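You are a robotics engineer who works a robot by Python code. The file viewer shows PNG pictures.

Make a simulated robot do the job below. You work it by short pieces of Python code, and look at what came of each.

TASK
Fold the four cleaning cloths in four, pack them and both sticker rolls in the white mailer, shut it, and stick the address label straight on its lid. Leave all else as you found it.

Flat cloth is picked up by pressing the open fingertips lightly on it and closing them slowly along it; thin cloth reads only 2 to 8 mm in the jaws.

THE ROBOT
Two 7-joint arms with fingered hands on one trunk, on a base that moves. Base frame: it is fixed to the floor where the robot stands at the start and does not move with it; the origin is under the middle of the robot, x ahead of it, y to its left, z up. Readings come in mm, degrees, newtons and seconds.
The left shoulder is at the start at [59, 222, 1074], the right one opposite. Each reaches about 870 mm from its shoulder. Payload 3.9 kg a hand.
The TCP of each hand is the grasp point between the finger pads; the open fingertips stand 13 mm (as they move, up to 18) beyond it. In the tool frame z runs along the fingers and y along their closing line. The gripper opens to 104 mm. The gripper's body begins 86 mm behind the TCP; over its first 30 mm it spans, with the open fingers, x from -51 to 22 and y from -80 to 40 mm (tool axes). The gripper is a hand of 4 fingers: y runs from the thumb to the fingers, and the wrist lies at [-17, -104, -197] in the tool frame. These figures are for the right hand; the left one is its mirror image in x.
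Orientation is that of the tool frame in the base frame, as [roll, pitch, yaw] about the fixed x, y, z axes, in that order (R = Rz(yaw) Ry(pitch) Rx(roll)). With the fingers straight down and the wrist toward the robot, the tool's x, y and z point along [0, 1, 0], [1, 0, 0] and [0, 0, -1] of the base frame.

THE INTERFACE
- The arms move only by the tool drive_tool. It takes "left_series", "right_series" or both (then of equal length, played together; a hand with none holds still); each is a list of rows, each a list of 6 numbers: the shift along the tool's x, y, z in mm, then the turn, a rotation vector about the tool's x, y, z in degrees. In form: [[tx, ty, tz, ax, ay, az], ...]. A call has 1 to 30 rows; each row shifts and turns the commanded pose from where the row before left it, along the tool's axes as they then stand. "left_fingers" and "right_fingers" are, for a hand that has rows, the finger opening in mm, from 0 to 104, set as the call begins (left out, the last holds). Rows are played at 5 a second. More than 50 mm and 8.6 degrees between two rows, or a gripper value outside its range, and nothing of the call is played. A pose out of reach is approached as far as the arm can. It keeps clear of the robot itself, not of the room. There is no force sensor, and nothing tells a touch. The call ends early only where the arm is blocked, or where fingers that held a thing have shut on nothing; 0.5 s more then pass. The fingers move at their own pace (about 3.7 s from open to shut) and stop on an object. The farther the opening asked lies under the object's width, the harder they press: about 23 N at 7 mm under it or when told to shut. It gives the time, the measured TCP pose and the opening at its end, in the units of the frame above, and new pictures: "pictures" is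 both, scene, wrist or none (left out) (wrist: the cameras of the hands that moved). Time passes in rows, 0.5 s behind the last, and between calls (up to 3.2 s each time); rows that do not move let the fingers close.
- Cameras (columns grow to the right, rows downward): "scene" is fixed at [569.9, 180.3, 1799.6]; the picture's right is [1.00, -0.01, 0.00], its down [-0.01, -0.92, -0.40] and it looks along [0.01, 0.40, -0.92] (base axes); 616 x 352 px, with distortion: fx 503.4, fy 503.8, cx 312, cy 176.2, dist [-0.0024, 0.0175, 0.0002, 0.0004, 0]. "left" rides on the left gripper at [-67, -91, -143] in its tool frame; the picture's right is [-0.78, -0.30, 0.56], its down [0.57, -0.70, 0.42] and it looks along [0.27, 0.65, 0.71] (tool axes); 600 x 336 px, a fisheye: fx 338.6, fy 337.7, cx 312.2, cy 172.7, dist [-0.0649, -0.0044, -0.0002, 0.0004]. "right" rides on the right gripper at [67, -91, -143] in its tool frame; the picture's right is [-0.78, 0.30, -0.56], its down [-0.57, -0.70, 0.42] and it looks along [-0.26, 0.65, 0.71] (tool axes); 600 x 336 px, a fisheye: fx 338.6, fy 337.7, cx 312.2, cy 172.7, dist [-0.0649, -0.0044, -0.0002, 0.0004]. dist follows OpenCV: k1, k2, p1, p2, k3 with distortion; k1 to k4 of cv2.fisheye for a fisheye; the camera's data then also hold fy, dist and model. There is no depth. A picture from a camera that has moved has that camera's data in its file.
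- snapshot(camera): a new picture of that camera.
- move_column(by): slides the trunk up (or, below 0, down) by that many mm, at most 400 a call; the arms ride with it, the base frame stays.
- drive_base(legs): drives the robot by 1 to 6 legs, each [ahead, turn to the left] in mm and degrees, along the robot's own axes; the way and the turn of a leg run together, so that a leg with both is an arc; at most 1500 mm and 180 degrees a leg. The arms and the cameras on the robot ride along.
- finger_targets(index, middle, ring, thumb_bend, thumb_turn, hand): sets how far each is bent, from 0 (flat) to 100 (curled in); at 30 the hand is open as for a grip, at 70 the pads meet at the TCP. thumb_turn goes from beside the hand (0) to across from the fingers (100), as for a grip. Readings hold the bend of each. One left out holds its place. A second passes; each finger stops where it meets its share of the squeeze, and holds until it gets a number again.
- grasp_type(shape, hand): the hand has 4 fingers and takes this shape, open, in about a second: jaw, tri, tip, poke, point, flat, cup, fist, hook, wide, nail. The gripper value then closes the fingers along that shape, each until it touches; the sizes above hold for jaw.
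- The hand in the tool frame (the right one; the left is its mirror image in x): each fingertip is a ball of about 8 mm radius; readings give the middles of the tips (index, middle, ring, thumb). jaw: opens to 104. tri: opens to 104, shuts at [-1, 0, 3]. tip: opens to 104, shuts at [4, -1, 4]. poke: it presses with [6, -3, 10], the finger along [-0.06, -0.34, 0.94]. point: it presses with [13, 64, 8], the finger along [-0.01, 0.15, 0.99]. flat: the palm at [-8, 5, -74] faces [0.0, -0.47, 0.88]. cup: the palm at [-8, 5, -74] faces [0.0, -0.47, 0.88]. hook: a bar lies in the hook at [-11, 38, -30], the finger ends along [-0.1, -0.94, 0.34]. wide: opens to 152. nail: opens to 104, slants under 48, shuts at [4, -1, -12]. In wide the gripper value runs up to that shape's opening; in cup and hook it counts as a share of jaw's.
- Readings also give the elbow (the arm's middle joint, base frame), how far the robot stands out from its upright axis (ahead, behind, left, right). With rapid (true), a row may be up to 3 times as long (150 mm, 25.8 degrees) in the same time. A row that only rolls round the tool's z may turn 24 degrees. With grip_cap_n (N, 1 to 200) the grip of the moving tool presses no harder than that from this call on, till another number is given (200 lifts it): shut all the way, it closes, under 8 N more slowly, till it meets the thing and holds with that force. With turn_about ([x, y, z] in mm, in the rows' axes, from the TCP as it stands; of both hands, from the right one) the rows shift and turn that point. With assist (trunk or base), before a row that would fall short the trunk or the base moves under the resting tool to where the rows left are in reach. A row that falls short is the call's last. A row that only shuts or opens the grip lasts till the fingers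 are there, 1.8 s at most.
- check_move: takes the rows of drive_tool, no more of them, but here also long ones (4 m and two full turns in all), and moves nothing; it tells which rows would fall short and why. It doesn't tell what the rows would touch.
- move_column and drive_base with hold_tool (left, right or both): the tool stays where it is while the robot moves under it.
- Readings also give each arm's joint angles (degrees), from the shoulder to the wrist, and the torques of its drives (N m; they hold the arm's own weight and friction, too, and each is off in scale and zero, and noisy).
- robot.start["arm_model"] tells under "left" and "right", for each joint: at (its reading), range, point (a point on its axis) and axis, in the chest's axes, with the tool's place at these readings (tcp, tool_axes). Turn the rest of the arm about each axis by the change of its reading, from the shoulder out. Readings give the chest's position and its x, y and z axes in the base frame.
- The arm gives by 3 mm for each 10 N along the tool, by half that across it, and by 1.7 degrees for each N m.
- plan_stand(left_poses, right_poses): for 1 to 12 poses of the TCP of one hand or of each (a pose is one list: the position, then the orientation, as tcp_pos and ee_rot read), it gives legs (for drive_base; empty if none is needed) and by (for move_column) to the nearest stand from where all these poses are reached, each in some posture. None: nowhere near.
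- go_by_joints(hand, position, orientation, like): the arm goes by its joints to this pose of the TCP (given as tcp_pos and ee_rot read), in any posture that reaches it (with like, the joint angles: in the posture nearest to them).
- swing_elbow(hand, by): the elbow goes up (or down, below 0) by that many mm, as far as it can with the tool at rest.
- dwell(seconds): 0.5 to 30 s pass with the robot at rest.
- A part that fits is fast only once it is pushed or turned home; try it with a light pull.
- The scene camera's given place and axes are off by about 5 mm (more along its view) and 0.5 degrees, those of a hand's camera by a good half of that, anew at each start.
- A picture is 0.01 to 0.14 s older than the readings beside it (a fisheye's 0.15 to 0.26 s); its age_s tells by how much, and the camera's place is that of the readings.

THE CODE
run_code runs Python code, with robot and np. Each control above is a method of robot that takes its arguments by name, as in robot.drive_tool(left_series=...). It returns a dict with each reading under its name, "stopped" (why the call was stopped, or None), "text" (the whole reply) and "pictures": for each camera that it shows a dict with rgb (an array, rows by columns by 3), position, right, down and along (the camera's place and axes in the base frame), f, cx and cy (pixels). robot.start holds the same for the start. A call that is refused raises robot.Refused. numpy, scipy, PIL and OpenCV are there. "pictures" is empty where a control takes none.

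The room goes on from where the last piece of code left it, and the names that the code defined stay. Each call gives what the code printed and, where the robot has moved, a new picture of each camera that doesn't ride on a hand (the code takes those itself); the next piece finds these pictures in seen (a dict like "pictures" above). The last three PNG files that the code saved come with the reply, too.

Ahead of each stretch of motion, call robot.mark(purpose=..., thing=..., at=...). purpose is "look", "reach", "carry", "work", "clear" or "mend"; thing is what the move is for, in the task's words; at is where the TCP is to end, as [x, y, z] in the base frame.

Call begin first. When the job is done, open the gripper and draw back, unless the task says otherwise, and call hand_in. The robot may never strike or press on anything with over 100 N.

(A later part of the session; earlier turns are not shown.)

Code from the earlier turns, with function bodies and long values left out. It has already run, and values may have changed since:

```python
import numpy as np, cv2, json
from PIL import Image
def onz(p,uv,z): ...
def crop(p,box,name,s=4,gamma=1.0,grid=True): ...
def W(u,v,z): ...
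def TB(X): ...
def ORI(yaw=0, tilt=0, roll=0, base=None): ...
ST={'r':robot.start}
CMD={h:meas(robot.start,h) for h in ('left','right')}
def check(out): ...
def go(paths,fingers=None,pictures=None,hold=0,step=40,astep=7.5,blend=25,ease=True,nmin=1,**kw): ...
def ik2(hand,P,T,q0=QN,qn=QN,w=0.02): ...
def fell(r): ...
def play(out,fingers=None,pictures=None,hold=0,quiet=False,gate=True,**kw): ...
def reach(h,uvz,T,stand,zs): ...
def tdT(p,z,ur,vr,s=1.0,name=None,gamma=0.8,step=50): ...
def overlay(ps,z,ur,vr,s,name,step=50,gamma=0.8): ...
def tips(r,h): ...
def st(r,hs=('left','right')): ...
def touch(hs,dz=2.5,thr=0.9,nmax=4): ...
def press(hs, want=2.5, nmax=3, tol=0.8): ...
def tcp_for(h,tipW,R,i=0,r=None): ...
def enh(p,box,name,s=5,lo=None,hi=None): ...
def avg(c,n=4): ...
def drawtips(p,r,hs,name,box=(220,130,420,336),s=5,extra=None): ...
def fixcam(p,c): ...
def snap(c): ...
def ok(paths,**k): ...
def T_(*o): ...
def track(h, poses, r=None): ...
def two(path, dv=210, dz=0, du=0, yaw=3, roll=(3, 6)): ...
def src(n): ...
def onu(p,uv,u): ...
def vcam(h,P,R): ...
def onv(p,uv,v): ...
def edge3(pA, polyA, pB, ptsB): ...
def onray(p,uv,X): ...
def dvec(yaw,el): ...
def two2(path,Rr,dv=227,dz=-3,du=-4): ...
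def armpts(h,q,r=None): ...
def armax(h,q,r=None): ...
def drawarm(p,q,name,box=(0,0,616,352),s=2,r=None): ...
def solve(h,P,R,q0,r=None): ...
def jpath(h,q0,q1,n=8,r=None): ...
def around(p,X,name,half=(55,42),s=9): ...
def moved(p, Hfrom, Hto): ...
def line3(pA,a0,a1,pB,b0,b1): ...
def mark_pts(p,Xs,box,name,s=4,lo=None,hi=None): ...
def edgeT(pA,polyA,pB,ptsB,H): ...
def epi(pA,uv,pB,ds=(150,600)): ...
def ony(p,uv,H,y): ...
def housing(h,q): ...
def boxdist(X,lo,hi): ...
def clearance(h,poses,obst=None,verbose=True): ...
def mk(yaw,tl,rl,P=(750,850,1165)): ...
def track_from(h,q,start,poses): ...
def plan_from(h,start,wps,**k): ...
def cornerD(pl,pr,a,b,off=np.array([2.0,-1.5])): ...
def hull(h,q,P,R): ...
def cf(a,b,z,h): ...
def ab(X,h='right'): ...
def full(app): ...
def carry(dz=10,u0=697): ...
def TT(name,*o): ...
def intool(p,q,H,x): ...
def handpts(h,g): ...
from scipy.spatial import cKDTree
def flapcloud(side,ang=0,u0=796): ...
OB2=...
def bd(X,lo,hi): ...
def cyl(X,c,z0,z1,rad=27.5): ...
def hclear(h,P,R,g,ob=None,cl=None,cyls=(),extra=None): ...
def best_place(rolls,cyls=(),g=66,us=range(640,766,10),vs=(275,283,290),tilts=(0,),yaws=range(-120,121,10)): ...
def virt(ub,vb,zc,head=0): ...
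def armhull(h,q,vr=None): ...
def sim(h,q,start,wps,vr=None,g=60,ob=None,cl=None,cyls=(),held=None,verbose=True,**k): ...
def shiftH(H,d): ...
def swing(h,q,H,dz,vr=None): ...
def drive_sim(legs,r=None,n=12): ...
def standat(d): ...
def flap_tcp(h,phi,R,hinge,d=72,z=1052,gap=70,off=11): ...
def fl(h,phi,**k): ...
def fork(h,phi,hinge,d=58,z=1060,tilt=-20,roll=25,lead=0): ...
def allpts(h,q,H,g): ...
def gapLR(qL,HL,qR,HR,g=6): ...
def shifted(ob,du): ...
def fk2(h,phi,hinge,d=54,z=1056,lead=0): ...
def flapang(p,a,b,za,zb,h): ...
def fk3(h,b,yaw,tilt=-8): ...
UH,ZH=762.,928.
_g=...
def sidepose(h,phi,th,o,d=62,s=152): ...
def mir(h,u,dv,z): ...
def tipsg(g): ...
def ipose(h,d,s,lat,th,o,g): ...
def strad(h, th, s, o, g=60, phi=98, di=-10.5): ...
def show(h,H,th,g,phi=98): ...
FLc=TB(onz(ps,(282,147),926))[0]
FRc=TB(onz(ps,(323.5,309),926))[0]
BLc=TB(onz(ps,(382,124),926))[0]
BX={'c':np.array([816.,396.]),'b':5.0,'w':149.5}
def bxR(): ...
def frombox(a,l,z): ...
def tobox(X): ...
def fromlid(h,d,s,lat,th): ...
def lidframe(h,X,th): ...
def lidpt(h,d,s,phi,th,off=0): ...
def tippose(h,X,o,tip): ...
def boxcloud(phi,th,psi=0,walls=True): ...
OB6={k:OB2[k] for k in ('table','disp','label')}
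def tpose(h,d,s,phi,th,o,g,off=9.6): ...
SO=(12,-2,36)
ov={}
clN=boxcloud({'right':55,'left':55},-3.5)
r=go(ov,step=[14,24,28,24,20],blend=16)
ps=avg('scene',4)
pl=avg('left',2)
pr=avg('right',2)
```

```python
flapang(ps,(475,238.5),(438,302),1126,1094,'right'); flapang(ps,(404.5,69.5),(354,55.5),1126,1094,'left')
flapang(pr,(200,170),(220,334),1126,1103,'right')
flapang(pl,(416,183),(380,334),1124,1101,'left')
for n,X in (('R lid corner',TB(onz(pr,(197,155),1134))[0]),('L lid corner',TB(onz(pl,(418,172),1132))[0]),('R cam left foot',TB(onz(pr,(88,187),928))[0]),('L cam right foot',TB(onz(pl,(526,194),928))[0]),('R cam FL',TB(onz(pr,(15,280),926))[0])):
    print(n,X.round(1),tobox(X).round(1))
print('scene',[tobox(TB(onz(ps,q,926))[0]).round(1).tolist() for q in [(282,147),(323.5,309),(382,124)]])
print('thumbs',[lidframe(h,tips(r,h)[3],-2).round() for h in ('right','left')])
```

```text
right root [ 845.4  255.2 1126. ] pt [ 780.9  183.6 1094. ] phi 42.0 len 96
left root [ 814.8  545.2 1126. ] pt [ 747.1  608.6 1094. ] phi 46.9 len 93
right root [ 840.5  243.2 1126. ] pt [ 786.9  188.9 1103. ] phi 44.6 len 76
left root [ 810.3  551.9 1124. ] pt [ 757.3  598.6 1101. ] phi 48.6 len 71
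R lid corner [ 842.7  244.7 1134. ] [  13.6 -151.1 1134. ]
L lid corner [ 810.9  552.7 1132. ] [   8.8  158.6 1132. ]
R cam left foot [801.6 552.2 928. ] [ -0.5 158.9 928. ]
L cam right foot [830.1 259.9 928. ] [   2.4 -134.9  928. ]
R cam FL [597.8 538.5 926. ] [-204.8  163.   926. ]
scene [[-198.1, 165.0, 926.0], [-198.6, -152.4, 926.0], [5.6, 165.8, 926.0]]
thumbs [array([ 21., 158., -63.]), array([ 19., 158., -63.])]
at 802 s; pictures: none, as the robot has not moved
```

```python
BX['c']=BX['c']+4*bxR()[1]; BX['w']=152.
robot.mark(purpose='work',thing='white mailer lid',at=list(strad('right',56,125,(12,19,36))[0].round()))
pp={h:[tpose(h,64,158,47,-3,SO,61),tpose(h,62,158,64,-2.5,SO,61),tpose(h,60.5,158,81,-2,SO,61),tpose(h,60,158,98,-1,SO,61),strad(h,8,150,(12,-1,36),g=61)] for h in ('left','right')}
for k,th in enumerate((-3,-2.5,-2,-1,8)): show('right',pp['right'][k],th,61,phi=(47,64,81,98,98)[k])
print(ok(pp))
r=go(pp,step=9,astep=4,blend=6)
st(r)
ps=avg('scene',4); pl=avg('left',2); pr=avg('right',2)
crop(ps,(270,0,530,352),'s.png',3,0.8)
Image.fromarray(np.vstack([pl['rgb'],pr['rgb']])).resize((1200,1344),Image.BICUBIC).save('w.png')
```

```text
-3 index [-34. 164. -27.] thumb [ 40. 158. -51.] flap [(18, 0), (17, 4), (16, 24)] lid [(4, 34), (3, 43), (9, 49)] rim 159
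-2.5 index [-23. 163. -12.] thumb [ 52. 158. -36.] flap [(18, 0), (17, 8), (4, 16)] lid [(4, 16), (3, 25), (9, 30)] rim 155
-2 index [-16. 162.   5.] thumb [ 58. 158. -19.] flap [(18, 0), (4, 9), (17, 10)] lid [(4, 6), (3, 12), (9, 14)] rim 154
-1 index [-14. 161.  23.] thumb [ 61. 158.  -1.] flap [(18, -1), (9, 10), (17, 11)] lid [(4, 3), (9, 7), (3, 9)] rim 153
8 index [-11. 150.  23.] thumb [ 64. 157.  -1.] flap [(18, -1), (9, 5), (14, 8)] lid [(4, 0), (9, 2), (3, 8)] rim 132
ok
left uvz [ 756.8  540.1 1076.9] err [-0.1  0.5  0.4] aerr [ 0.1 -0.   0.1] gap 59.3 q [ 17.  44. -17.  96.  66. -54.  25.]
right uvz [ 782.8  248.  1076.5] err [ 0.3 -0.4 -0. ] aerr [-0.1 -0.2  0.1] gap 61.3 q [ 37.  32. -31.  80.  70. -54.  18.]
t 804.6
left err [-0.1  0.5  0.4] tipz [1078.7 1066.7 1056.6 1075.5] gap 59.3 tq [13.01, 6.15, 6.24, 6.46, -0.17, 0.86, 0.03] bend [47.0, 47.0, 47.0, 48.0, 99.0]
right err [ 0.3 -0.4 -0. ] tipz [1078.4 1066.4 1056.9 1074.9] gap 61.3 tq [13.97, 4.3, 6.53, 6.52, -0.06, 0.68, -0.08] bend [46.0, 47.0, 47.0, 47.0, 99.0]
at 805 s; pictures: scene, s.png, w.png
```

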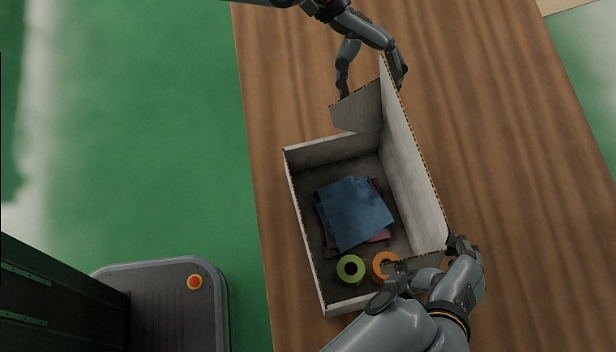

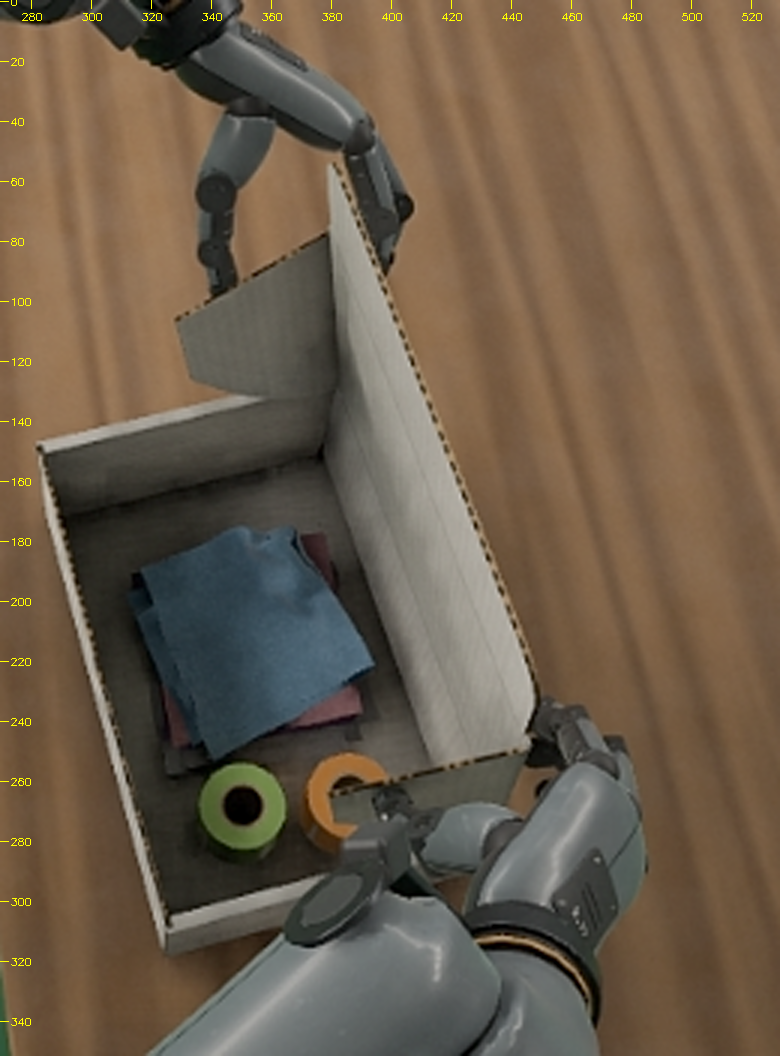

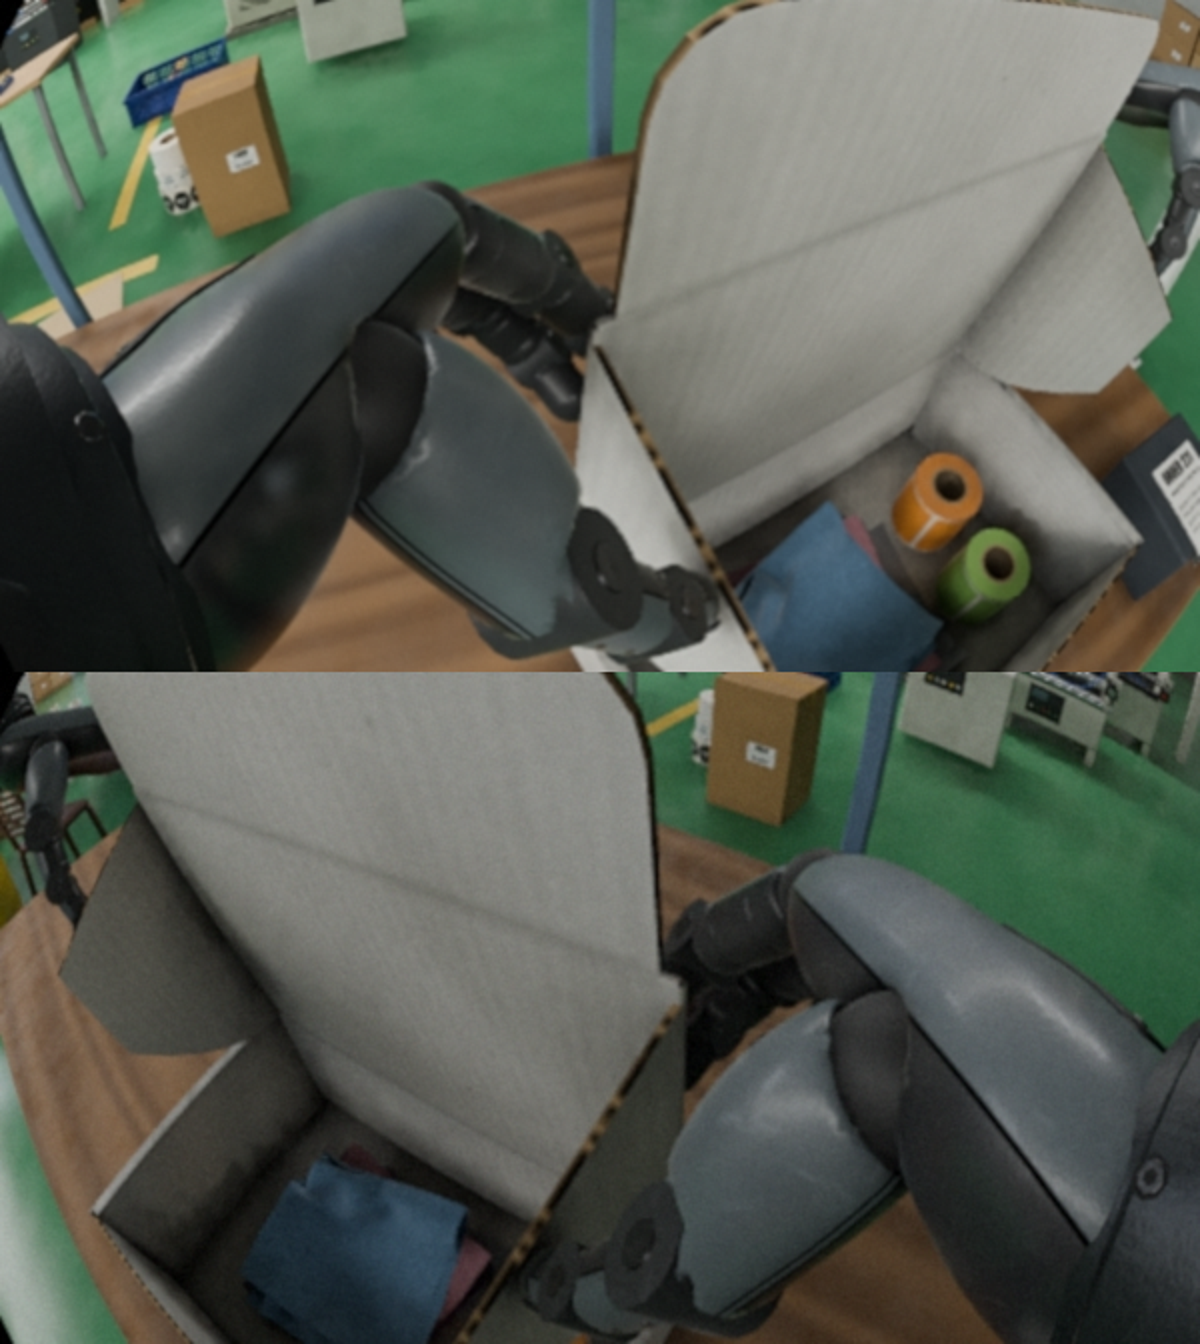

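```python
flapang(ps,(444,249),(379.5,264.5),1126,1083,'right'); flapang(ps,(378,77),(327.5,106.5),1126,1083,'left')
pp={h:[strad(h,th,s,o,g=61,phi=99) for th,s,o in [(18,146,(12,3,36)),(28,141,(12,8,36))]] for h in ('left','right')}
print(ok(pp))
r=go(pp,step=10,astep=4,blend=10)
st(r)
ps=avg('scene',4); pl=avg('left',2); pr=avg('right',2)
crop(ps,(230,0,490,352),'s.png',3,0.8)
Image.fromarray(np.vstack([pl['rgb'],pr['rgb']])).resize((1200,1344),Image.BICUBIC).save('w.png')
```

```text
right root [ 799.1  247.6 1126. ] pt [ 714.5  250.2 1083. ] phi 91.7 len 85
left root [ 769.7  538.  1126. ] pt [ 686.4  522.8 1083. ] phi 100.3 len 85
ok
left uvz [ 711.5  535.2 1051.2] err [0.1 0.3 1.2] aerr [ 0.  -0.4 -0.2] gap 46.8 q [  3.  42. -15. 106.  62. -42.  20.]
right uvz [ 736.7  244.4 1049.7] err [-0.1 -0.6 -0.3] aerr [ 0.1 -0.1  0.1] gap 60.5 q [ 23.  35. -30.  93.  67. -44.  14.]
t 806.6
left err [0.1 0.3 1.2] tipz [1058.4 1046.5 1036.5 1045.3] gap 46.8 tq [9.24, 5.77, 5.68, 7.24, -0.33, 0.76, 0.04] bend [52.0, 51.0, 53.0, 54.0, 100.0]
right err [-0.1 -0.6 -0.3] tipz [1057.2 1045.5 1035.9 1042.5] gap 60.5 tq [11.56, 3.95, 6.04, 6.13, -0.23, 0.5, -0.07] bend [47.0, 47.0, 50.0, 46.0, 100.0]
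at 807 s; pictures: scene, s.png, w.png
```

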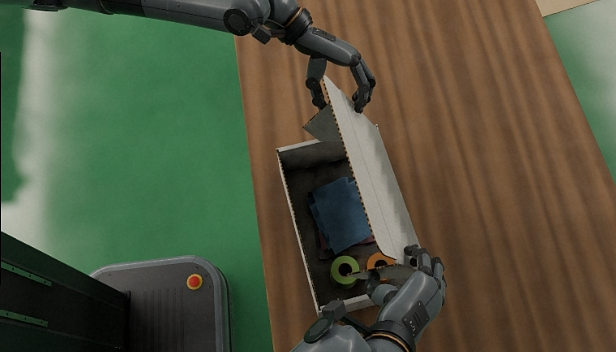

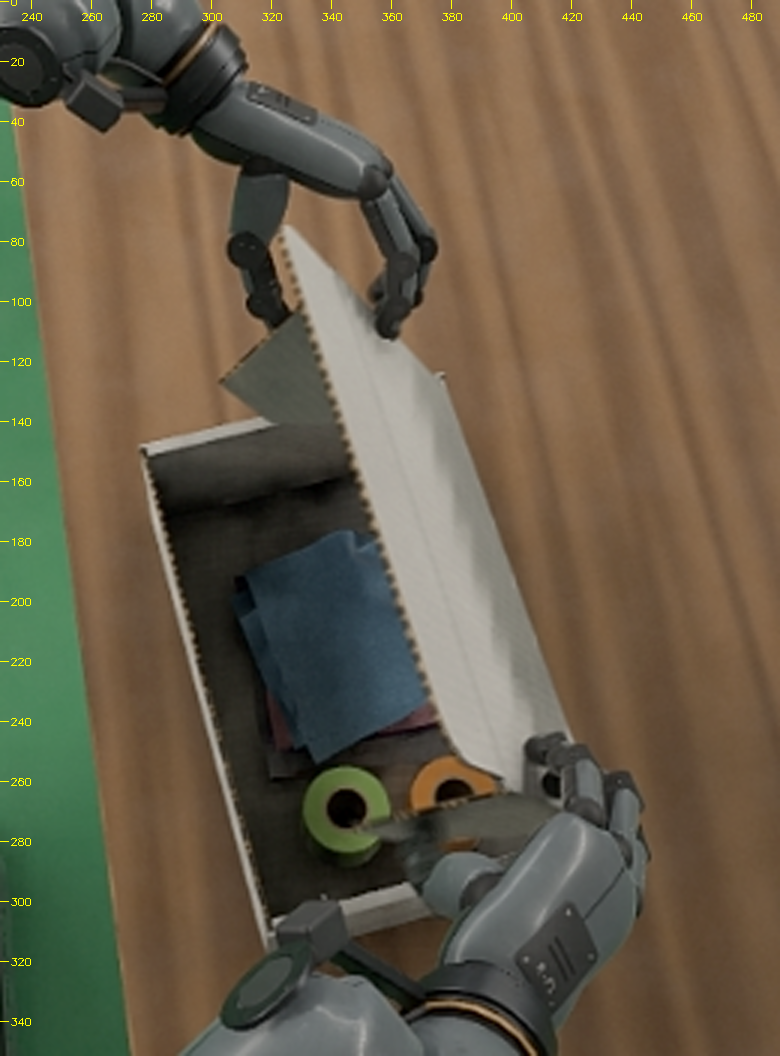

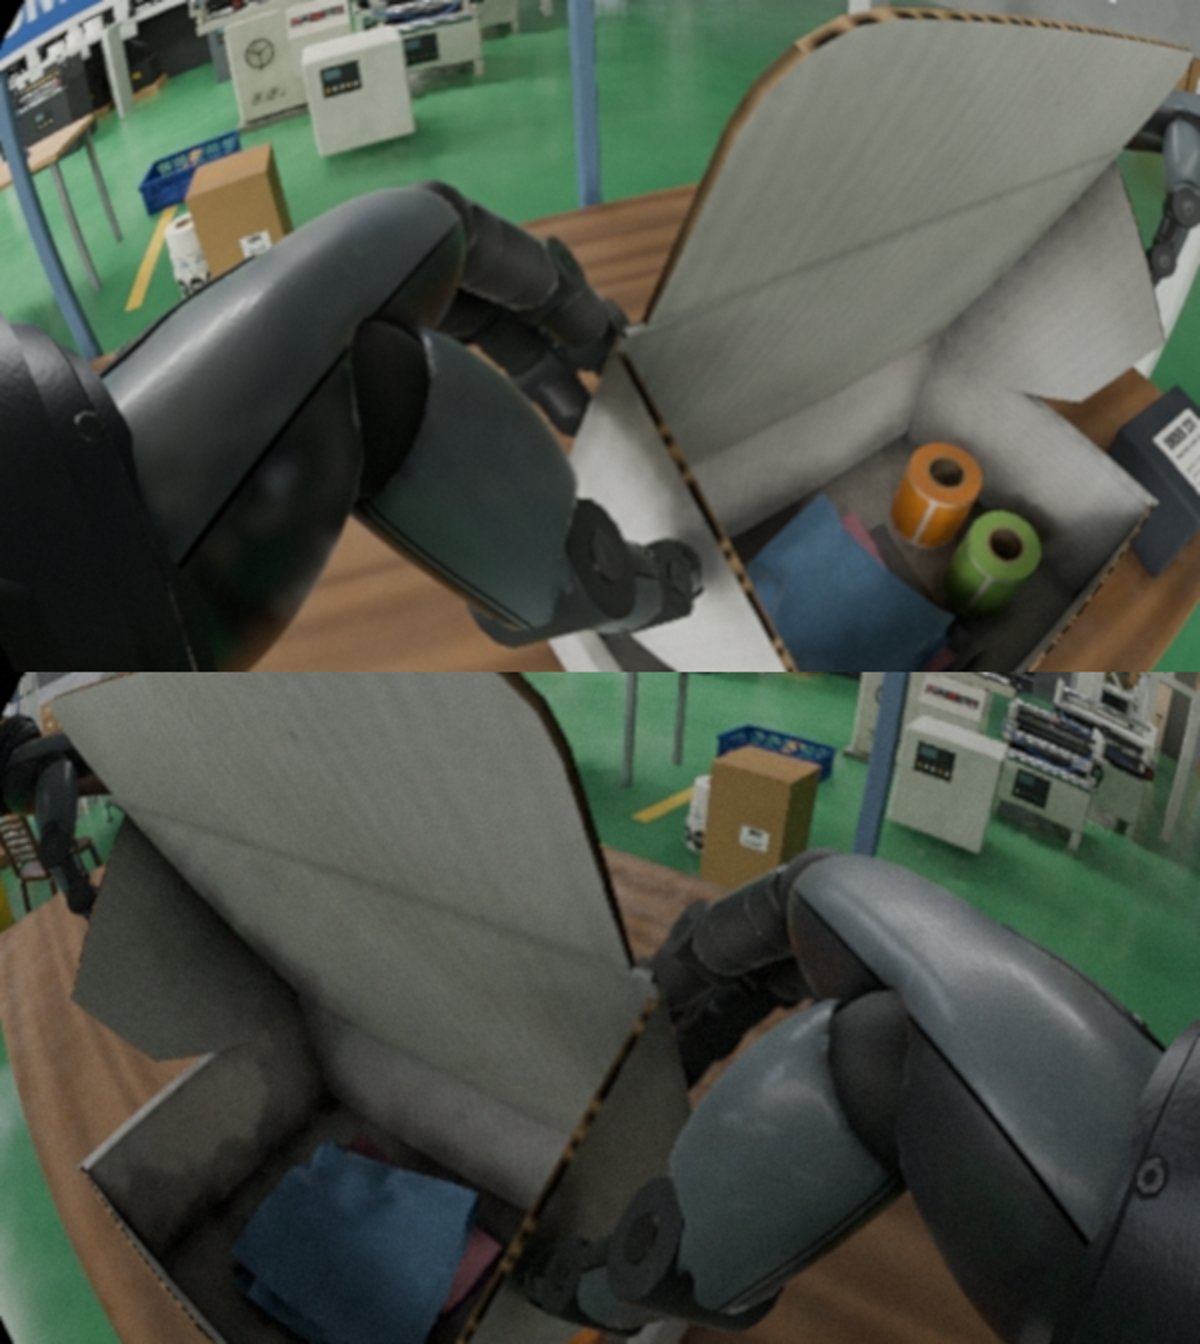

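```python
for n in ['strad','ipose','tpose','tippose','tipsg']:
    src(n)
S=avg('scene',6); L=avg('left',3); R_=avg('right',3)
crop(S,(240,40,440,200),'s.png',s=6); crop(L,(0,0,600,336),'l.png',s=2); crop(R_,(0,0,600,336),'r.png',s=2)
st(ST['r'])
```

```text
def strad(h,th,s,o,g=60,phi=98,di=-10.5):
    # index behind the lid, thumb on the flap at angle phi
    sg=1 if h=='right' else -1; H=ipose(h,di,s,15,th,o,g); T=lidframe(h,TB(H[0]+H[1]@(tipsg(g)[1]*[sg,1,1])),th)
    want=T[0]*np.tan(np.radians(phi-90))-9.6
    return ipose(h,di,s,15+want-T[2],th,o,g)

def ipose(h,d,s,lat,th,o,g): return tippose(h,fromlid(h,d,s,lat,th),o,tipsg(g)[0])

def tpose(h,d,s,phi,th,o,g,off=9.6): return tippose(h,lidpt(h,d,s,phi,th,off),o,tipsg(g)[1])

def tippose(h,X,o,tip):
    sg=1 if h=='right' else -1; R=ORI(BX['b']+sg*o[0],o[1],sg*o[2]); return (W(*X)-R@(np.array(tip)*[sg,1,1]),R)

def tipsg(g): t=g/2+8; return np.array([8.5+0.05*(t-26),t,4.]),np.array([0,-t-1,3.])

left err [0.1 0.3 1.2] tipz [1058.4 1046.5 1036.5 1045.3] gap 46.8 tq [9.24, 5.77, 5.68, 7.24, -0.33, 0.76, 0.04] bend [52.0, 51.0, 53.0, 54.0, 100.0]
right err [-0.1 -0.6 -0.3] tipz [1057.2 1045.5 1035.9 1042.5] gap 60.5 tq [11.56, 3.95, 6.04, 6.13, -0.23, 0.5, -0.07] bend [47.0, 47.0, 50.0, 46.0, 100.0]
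at 807 s; pictures: s.png, l.png, r.png
```

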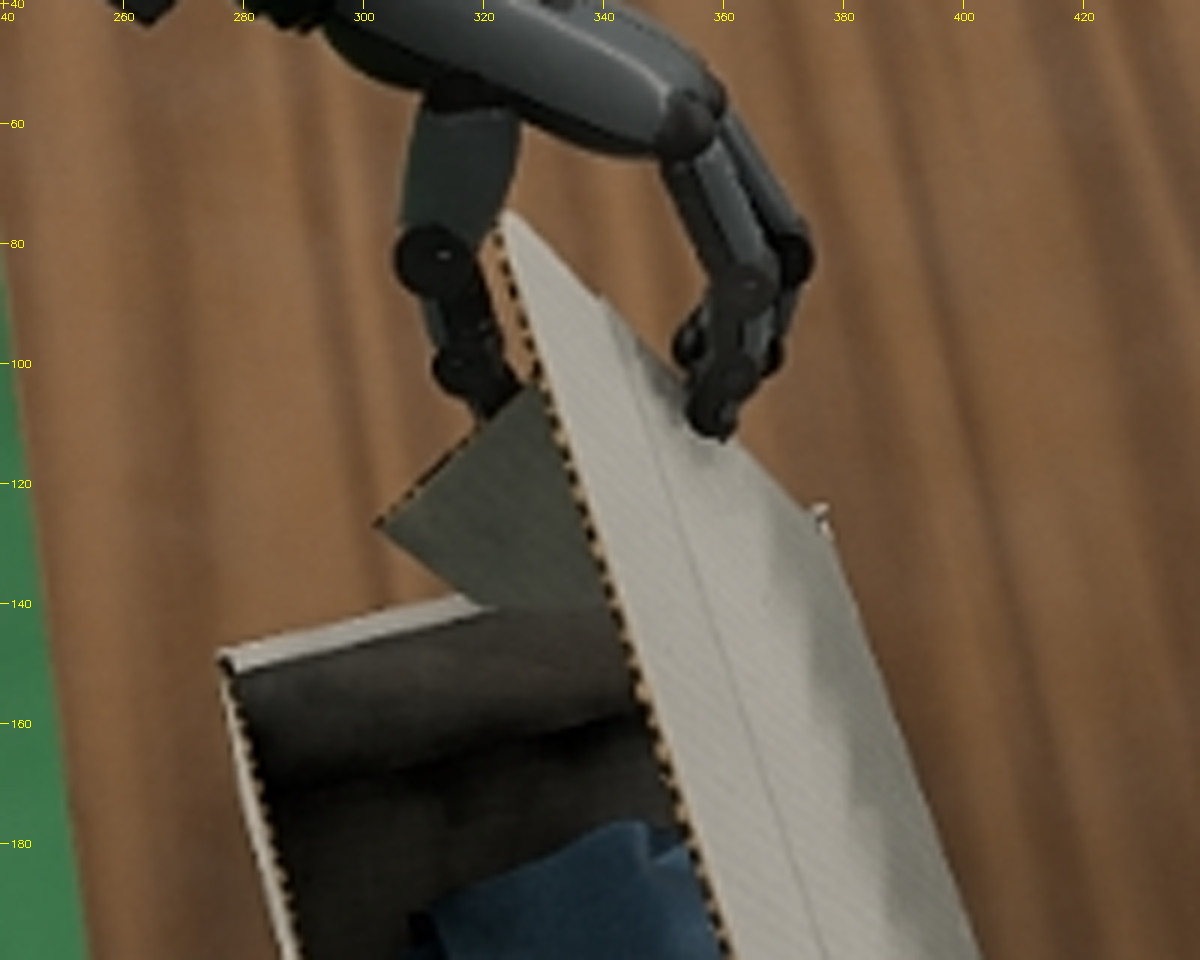

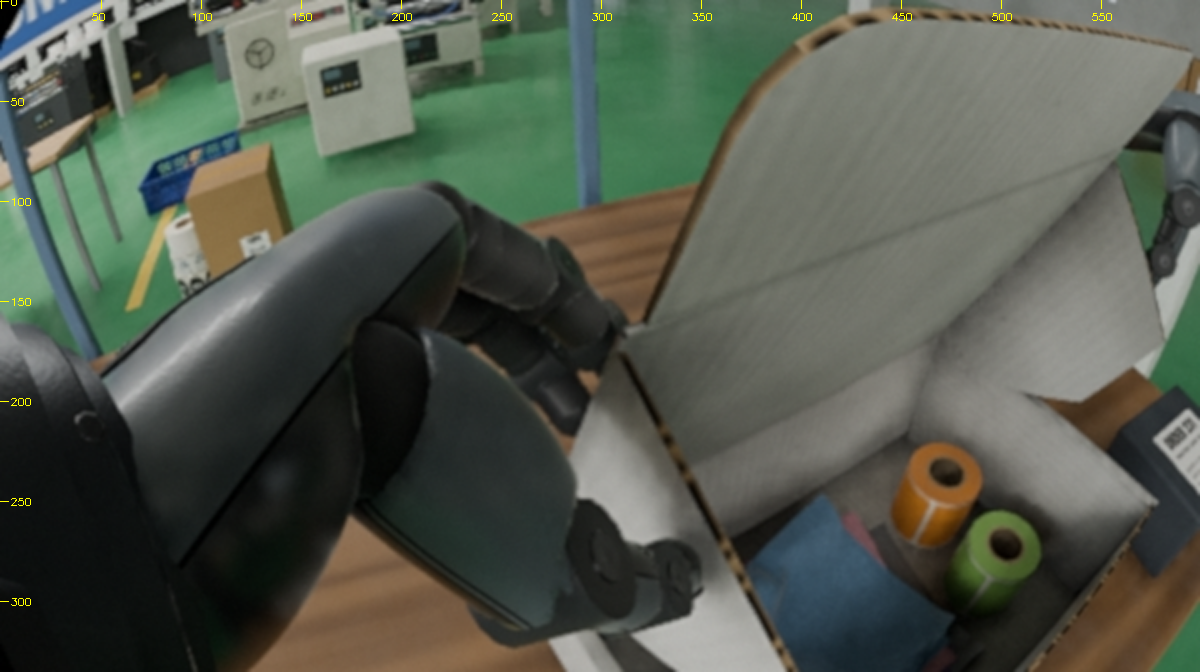

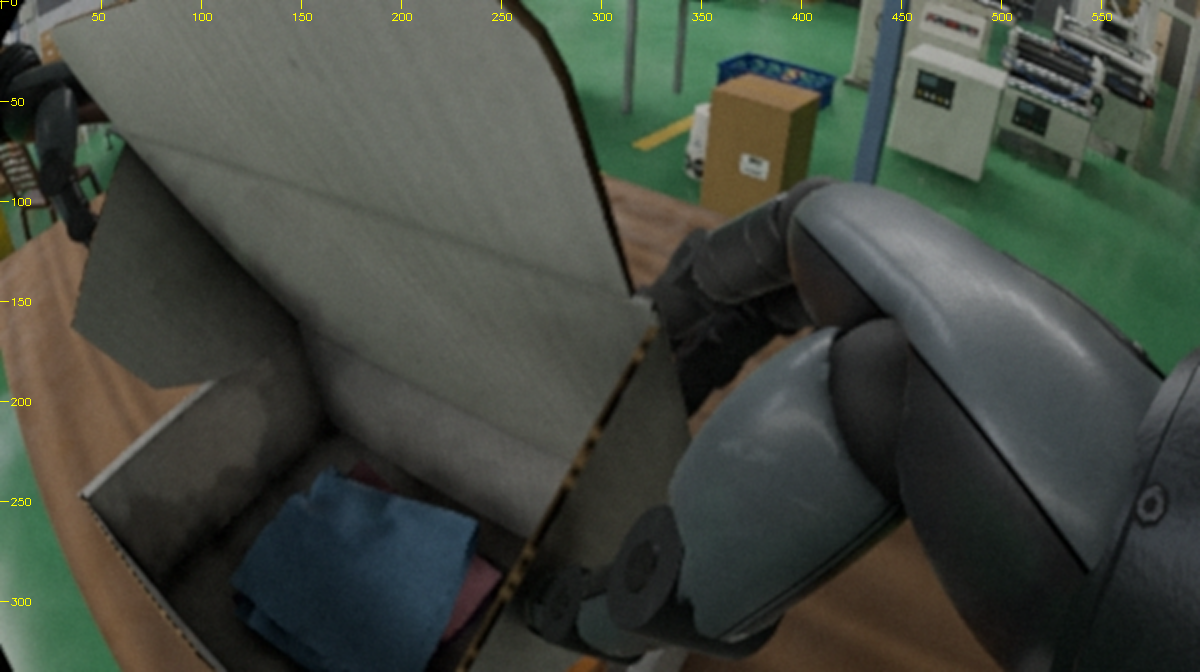

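```python
crop(S,(200,0,520,352),'s.png',s=3,gamma=0.8); crop(S,(260,120,420,320),'s2.png',s=5,gamma=0.7)
print(TB(onz(S,[(276.5,148),(282,147)],926)))
print(TB(onz(L,[(578,252)],926)),TB(onz(R_,[(41,247)],926)))
print(frombox(-200,158,926),frombox(-200,-158,926))
for h in ('left','right'): print(h,tips(ST['r'],h).round())
```

```text
[[593.5 540.6 926. ]
 [604.3 541.1 926. ]]
[[621.9 234.3 926. ]] [[591.5 537.3 926. ]]
[602.6 538.  926. ] [630.2 223.2 926. ]
left [[ 741.  521. 1058.]
 [ 744.  538. 1047.]
 [ 747.  556. 1036.]
 [ 683.  537. 1045.]]
right [[ 768.  265. 1057.]
 [ 775.  250. 1045.]
 [ 779.  230. 1036.]
 [ 701.  235. 1042.]]
at 807 s; pictures: s.png, s2.png
```

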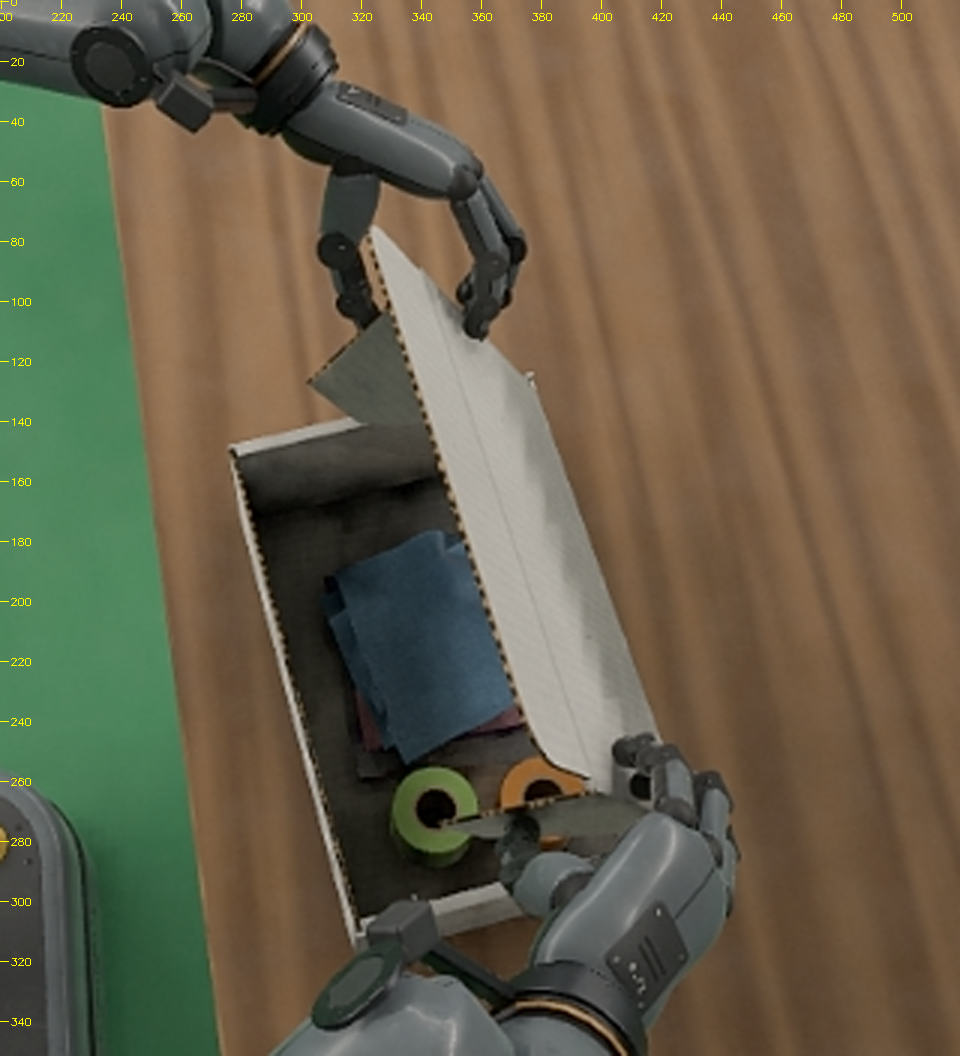

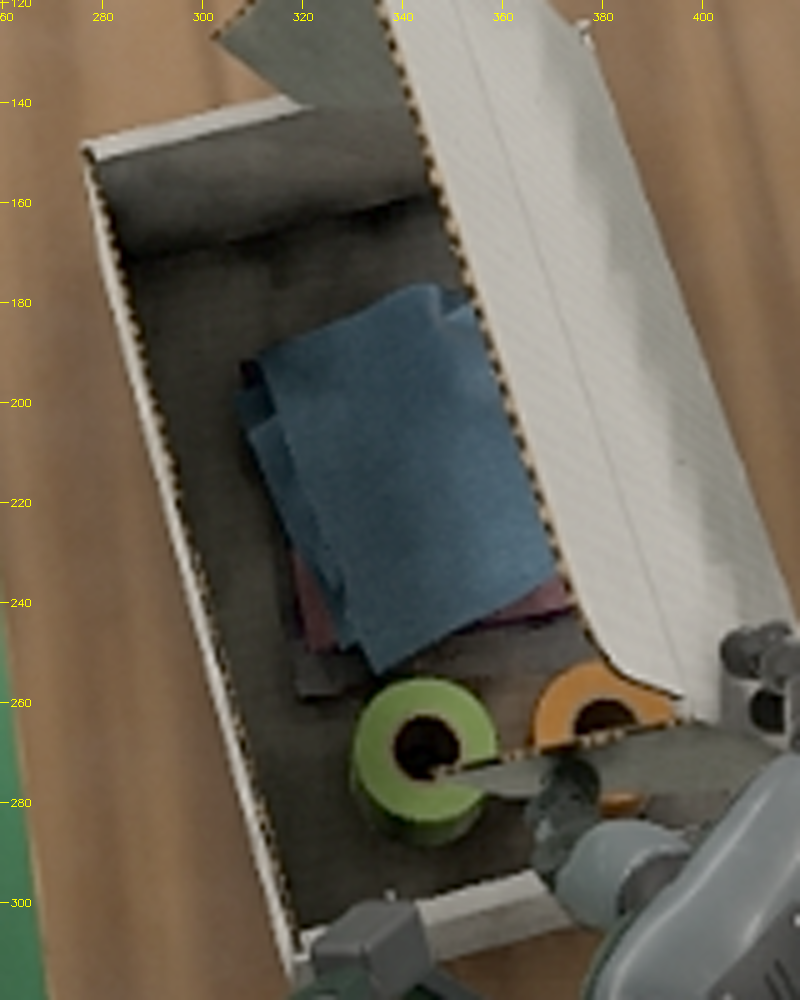

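```python
A=TB(onz(S,[(276.5,148),(316.3,309),(376.5,123.5)],926)); print(A)
d=A[0]-A[1]; print('yaw',np.degrees(np.arctan2(-d[0],d[1])),np.hypot(*d[:2]))
d=A[2]-A[0]; print('yaw',np.degrees(np.arctan2(d[1],d[0])),np.hypot(*d[:2]))
X1=TT('crease L',(S,(340.3,89.5)),(L,(310,169)))
X2=TT('crease R',(S,(398,263)),(R_,(327,152)))
X3=TT('flap L top',(S,(302,126.5)),(R_,(36,163)))
X4=TT('flap R top',(S,(346,274.5)),(L,(582,171)))
bx0=dict(BX); BX['c']=np.array([805.5,398.])
for X in (X1,X2,X3,X4):
    b=tobox(X); print(b.round(1),np.degrees(np.arctan2(-b[0],b[2]-ZH)).round(1),np.hypot(b[0],b[2]-ZH).round())
print(tobox(A).round(1))
```

```text
[[593.5 540.6 926. ]
 [619.4 226.8 926. ]
 [796.6 562.5 926. ]]
yaw 4.72009453521254 314.9175160658908
yaw 6.1469880205595 204.2615589068572
crease L [ 708.7  538.2 1102.2] 3.3
crease R [ 736.8  240.1 1109.1] 5.8
flap L top [ 643.2  521.7 1030.4] 0.4
flap R top [ 669.5  255.8 1024.7] 0.4
[ -84.2  148.1 1102.2] 25.8 193.0
[ -82.2 -151.3 1109.1] 24.4 199.0
[-150.9  137.3 1030.4] 55.8 182.0
[-147.9 -129.8 1024.7] 56.8 177.0
[[-198.8  160.6  926. ]
 [-200.3 -154.3  926. ]
 [   5.4  164.7  926. ]]
at 807 s; pictures: none, as the robot has not moved
```

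```python
BX['c']=np.array([805.,399.])
r=ST['r']
for h in ('left','right'):
    print(h,[lidframe(h,x,25.5).round().tolist() for x in tips(r,h)])
for h in ('left','right'):
    q=r[h+'_joints'] if h+'_joints' in r else None
print([k for k in r.keys()])
seq=[(34,139,(12,11,36)),(44,133,(12,15,36)),(56,125,(12,19,36))]
for h in ('left','right'):
    for th,s,o in seq:
        H=strad(h,th,s,o,61,99,-11); print(h,TB(H[0]).round(),end=' '); show(h,H,th,61,99)
```

```text
left [[-8.0, 141.0, 25.0], [-7.0, 128.0, 8.0], [-6.0, 117.0, -10.0], [48.0, 153.0, 4.0]]
right [[-12.0, 137.0, 22.0], [-12.0, 124.0, 7.0], [-9.0, 115.0, -14.0], [57.0, 154.0, -2.0]]
['stopped', 'text', 'clock', 'left_tcp_pos', 'left_ee_rot', 'left_finger_gap', 'left_shape', 'left_bend', 'left_fingertips', 'left_joint angles', 'left_joint torques', 'left_elbow', 'right_tcp_pos', 'right_ee_rot', 'right_finger_gap', 'right_shape', 'right_bend', 'right_fingertips', 'right_joint angles', 'right_joint torques', 'right_elbow', "left joints allow a turn about the tool's z of", "right joints allow a turn about the tool's z of", 'trunk travel left (down, up)', 'robot x, y, heading', 'stands out', 'chest position', 'chest axes', 'pictures']
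left [ 690.  535. 1040.] 34 index [-11. 139.  23.] thumb [ 60. 163.  -0.] flap [(18, -1), (14, 3), (9, 4)] lid [(9, -1), (4, 1), (14, 4)] rim 93
left [ 674.  535. 1019.] 44 index [-11. 133.  23.] thumb [ 57. 165.  -1.] flap [(18, -1), (14, 1), (9, 2)] lid [(9, -2), (4, 1), (14, 3)] rim 73
left [662. 535. 992.] 56 index [-11. 125.  21.] thumb [ 52. 166.  -1.] flap [(18, -1), (14, 0), (9, 0)] lid [(9, -4), (4, 2), (14, 2)] rim 43
right [ 715.  245. 1040.] 34 index [-11. 139.  23.] thumb [ 60. 163.  -0.] flap [(18, -1), (14, 3), (9, 4)] lid [(9, -1), (4, 1), (14, 4)] rim 92
right [ 700.  243. 1019.] 44 index [-11. 133.  23.] thumb [ 57. 165.  -1.] flap [(18, -1), (14, 1), (9, 2)] lid [(9, -2), (4, 1), (14, 3)] rim 73
right [688. 241. 992.] 56 index [-11. 125.  21.] thumb [ 52. 166.  -1.] flap [(18, -1), (14, 0), (9, 0)] lid [(9, -4), (4, 2), (14, 2)] rim 44
at 807 s; pictures: none, as the robot has not moved
```

```python
BX['c']=np.array([804.,395.5])
PH={'left':101,'right':99}
seq=[(33,137,(12,11,36)),(42,131,(12,14.5,36))]
paths={h:[strad(h,th,s,o,61,PH[h],-11) for th,s,o in seq] for h in ('left','right')}
for h in paths: sim(h,r[h+'_joint angles'],CMD[h],paths[h],ob=OB6)
print(ok(paths,step=8))
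robot.mark(purpose='work',thing='white mailer lid',at=paths['right'][-1][0].tolist())
r=go(paths,fingers={'left':61,'right':60},step=8,astep=3); st(r)
S=avg('scene',4); L=avg('left',2); R_=avg('right',2)
crop(S,(220,40,480,352),'s.png',s=3,gamma=0.8); crop(L,(0,0,600,336),'l.png',s=2); crop(R_,(0,0,600,336),'r.png',s=2,gamma=0.8)
```

```text
left 3 rows; err 0.0 q [ -5.  41. -15. 110.  61. -32.  13.] elbow [ 216.  751. 1185.] |J6|min 32.0 {'flapL': (30, 0, 12)}
right 3 rows; err 0.0 q [ 14.  36. -29.  98.  68. -36.   6.] elbow [ 277.  -33. 1182.] |J6|min 36.0 {'flapR': (-1, 0, 12)}
ok
left uvz [ 678.2  529.7 1021.2] err [-0.2  0.3  0.2] aerr [ 0.   0.1 -0.4] gap 61.3 q [ -5.  41. -15. 110.  62. -32.  12.]
right uvz [ 704.5  238.9 1022.9] err [ 0.8 -1.   1.9] aerr [-0.1 -0.6  0.2] gap 48.6 q [ 14.  36. -29.  98.  68. -35.   5.]
t 808.7
left err [-0.2  0.3  0.2] tipz [1032.9 1021.1 1011.9 1008.9] gap 61.3 tq [8.23, 5.04, 6.03, 8.89, -0.39, 1.07, 0.15] bend [47.0, 47.0, 47.0, 46.0, 99.0]
right err [ 0.8 -1.   1.9] tipz [1033.  1021.8 1011.5 1012. ] gap 48.6 tq [7.5, 4.12, 4.32, 6.2, -0.09, -0.01, -0.07] bend [51.0, 50.0, 56.0, 50.0, 100.0]
at 809 s; pictures: scene, s.png, l.png, r.png
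```

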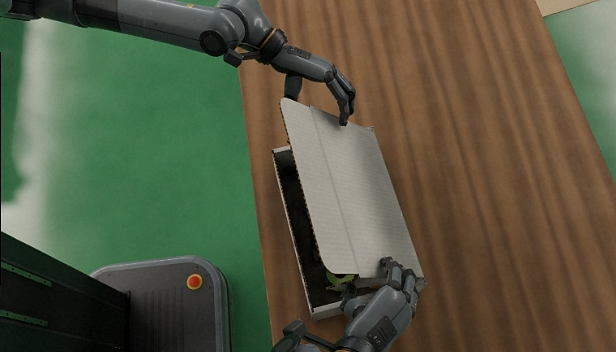

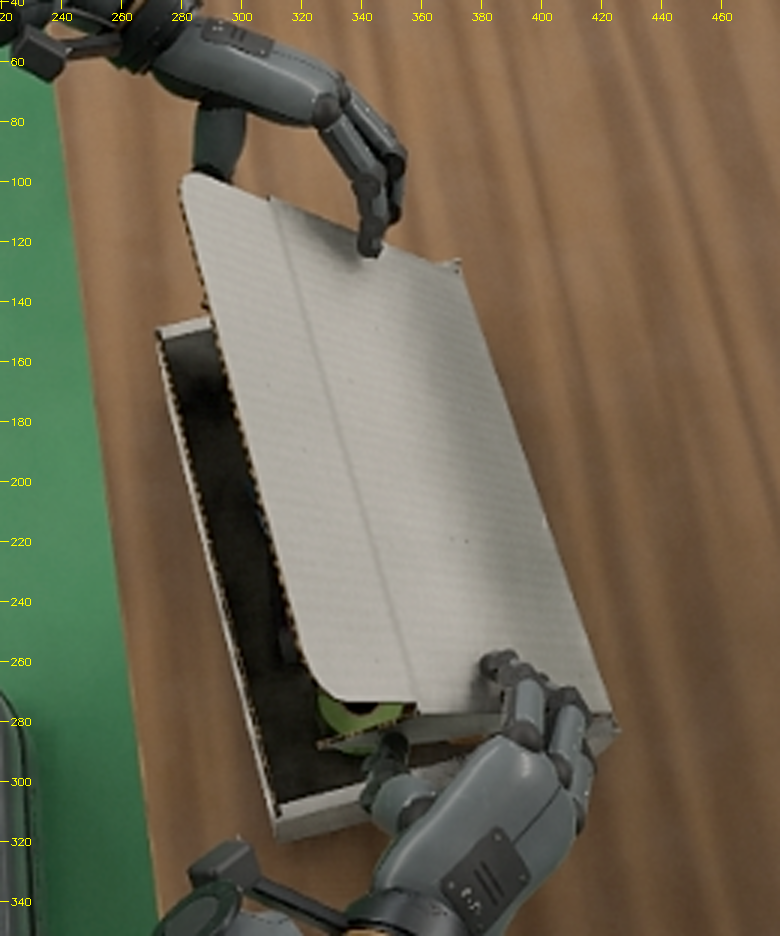

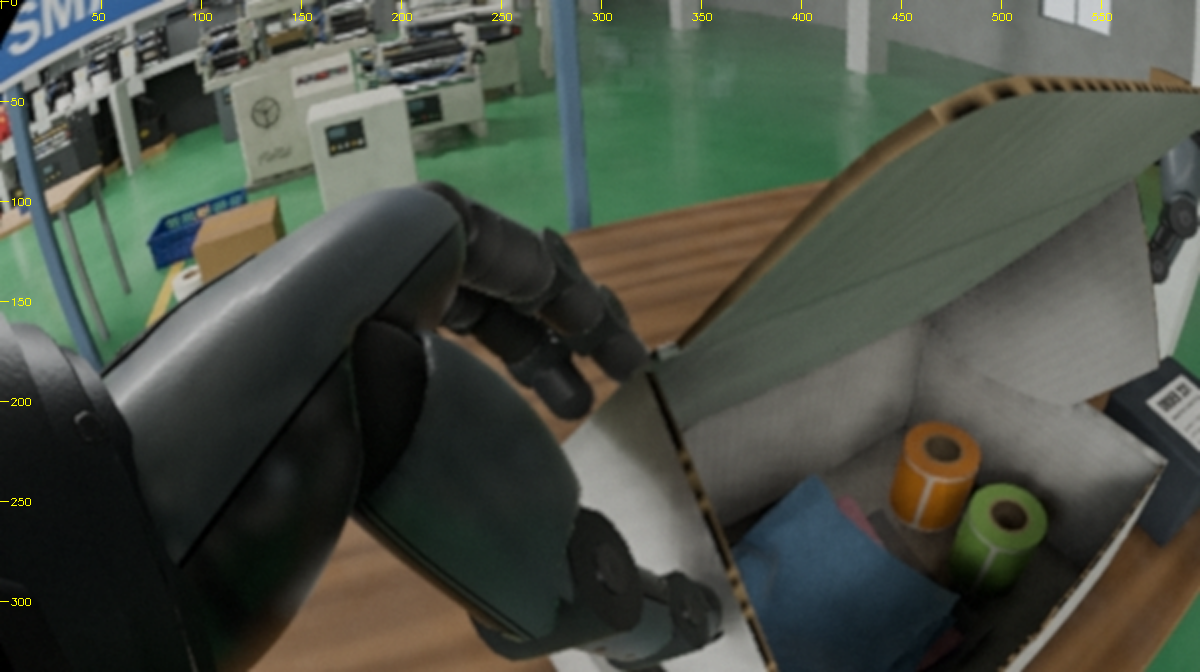

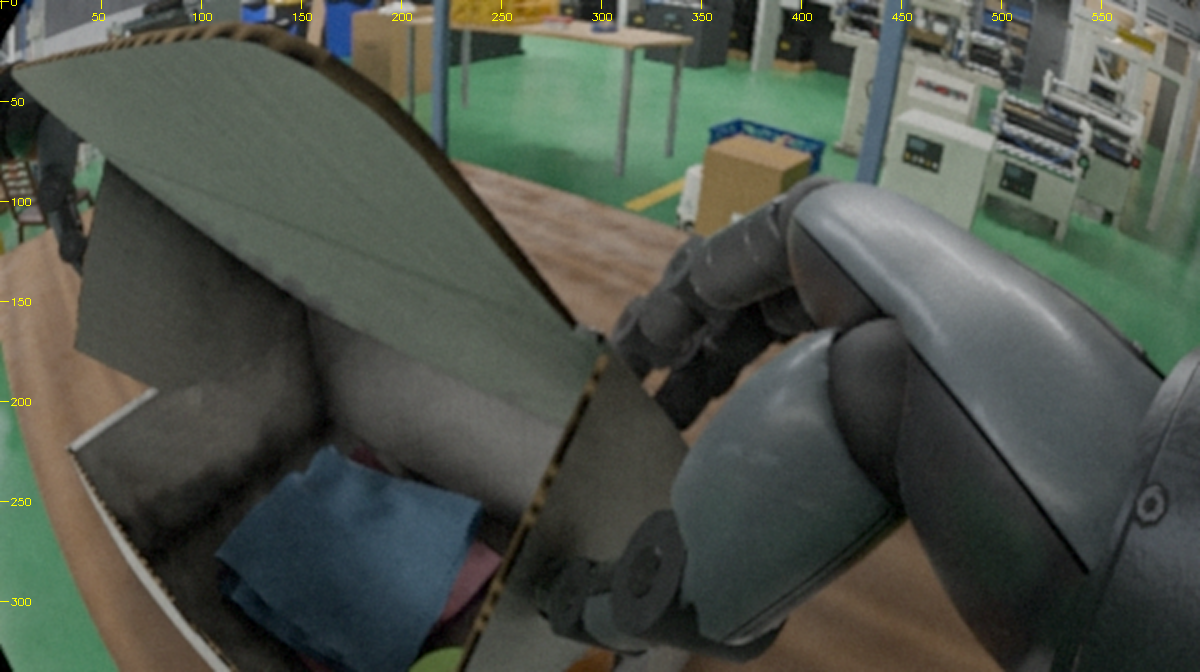

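```python
L=avg('left',6); R_=avg('right',6); S=avg('scene',6)
crop(L,(440,80,600,260),'l.png',s=6,gamma=0.9); crop(R_,(10,60,190,240),'r.png',s=6,gamma=0.6); crop(S,(300,240,440,330),'s.png',s=8,gamma=0.7)
A=TB(onz(S,[(272,148.5),(311,311),(372.5,125.5)],926)); print(A)
d=A[0]-A[1]; print('yaw',np.degrees(np.arctan2(-d[0],d[1])),np.hypot(*d[:2]))
X1=TT('crease L',(S,(309.5,105)),(L,(322,178)))
X2=TT('crease R',(S,(358,277)),(R_,(303,168)))
X4=TT('flap R top',(S,(325.5,288)),(L,(579,181)))
for X in (X1,X2,X4):
    b=tobox(X); print(b.round(1),np.degrees(np.arctan2(-b[0],b[2]-ZH)).round(1),np.hypot(b[0],b[2]-ZH).round())
print(tobox(A).round(1))
```

```text
[[584.7 541.  926. ]
 [610.  225.  926. ]
 [787.8 559.4 926. ]]
yaw 4.5705967540140096 317.0140220511425
crease L [ 657.   533.7 1075.2] 3.9
crease R [ 682.1  235.1 1080.5] 8.3
flap R top [637.  248.4 982.4] 0.4
[-134.4  150.4 1075.2] 42.4 199.0
[-135.4 -149.2 1080.5] 41.6 204.0
[-179.2 -132.   982.4] 73.1 187.0
[[-205.8  164.   926. ]
 [-208.1 -153.   926. ]
 [  -1.9  164.7  926. ]]
at 809 s; pictures: l.png, r.png, s.png
```

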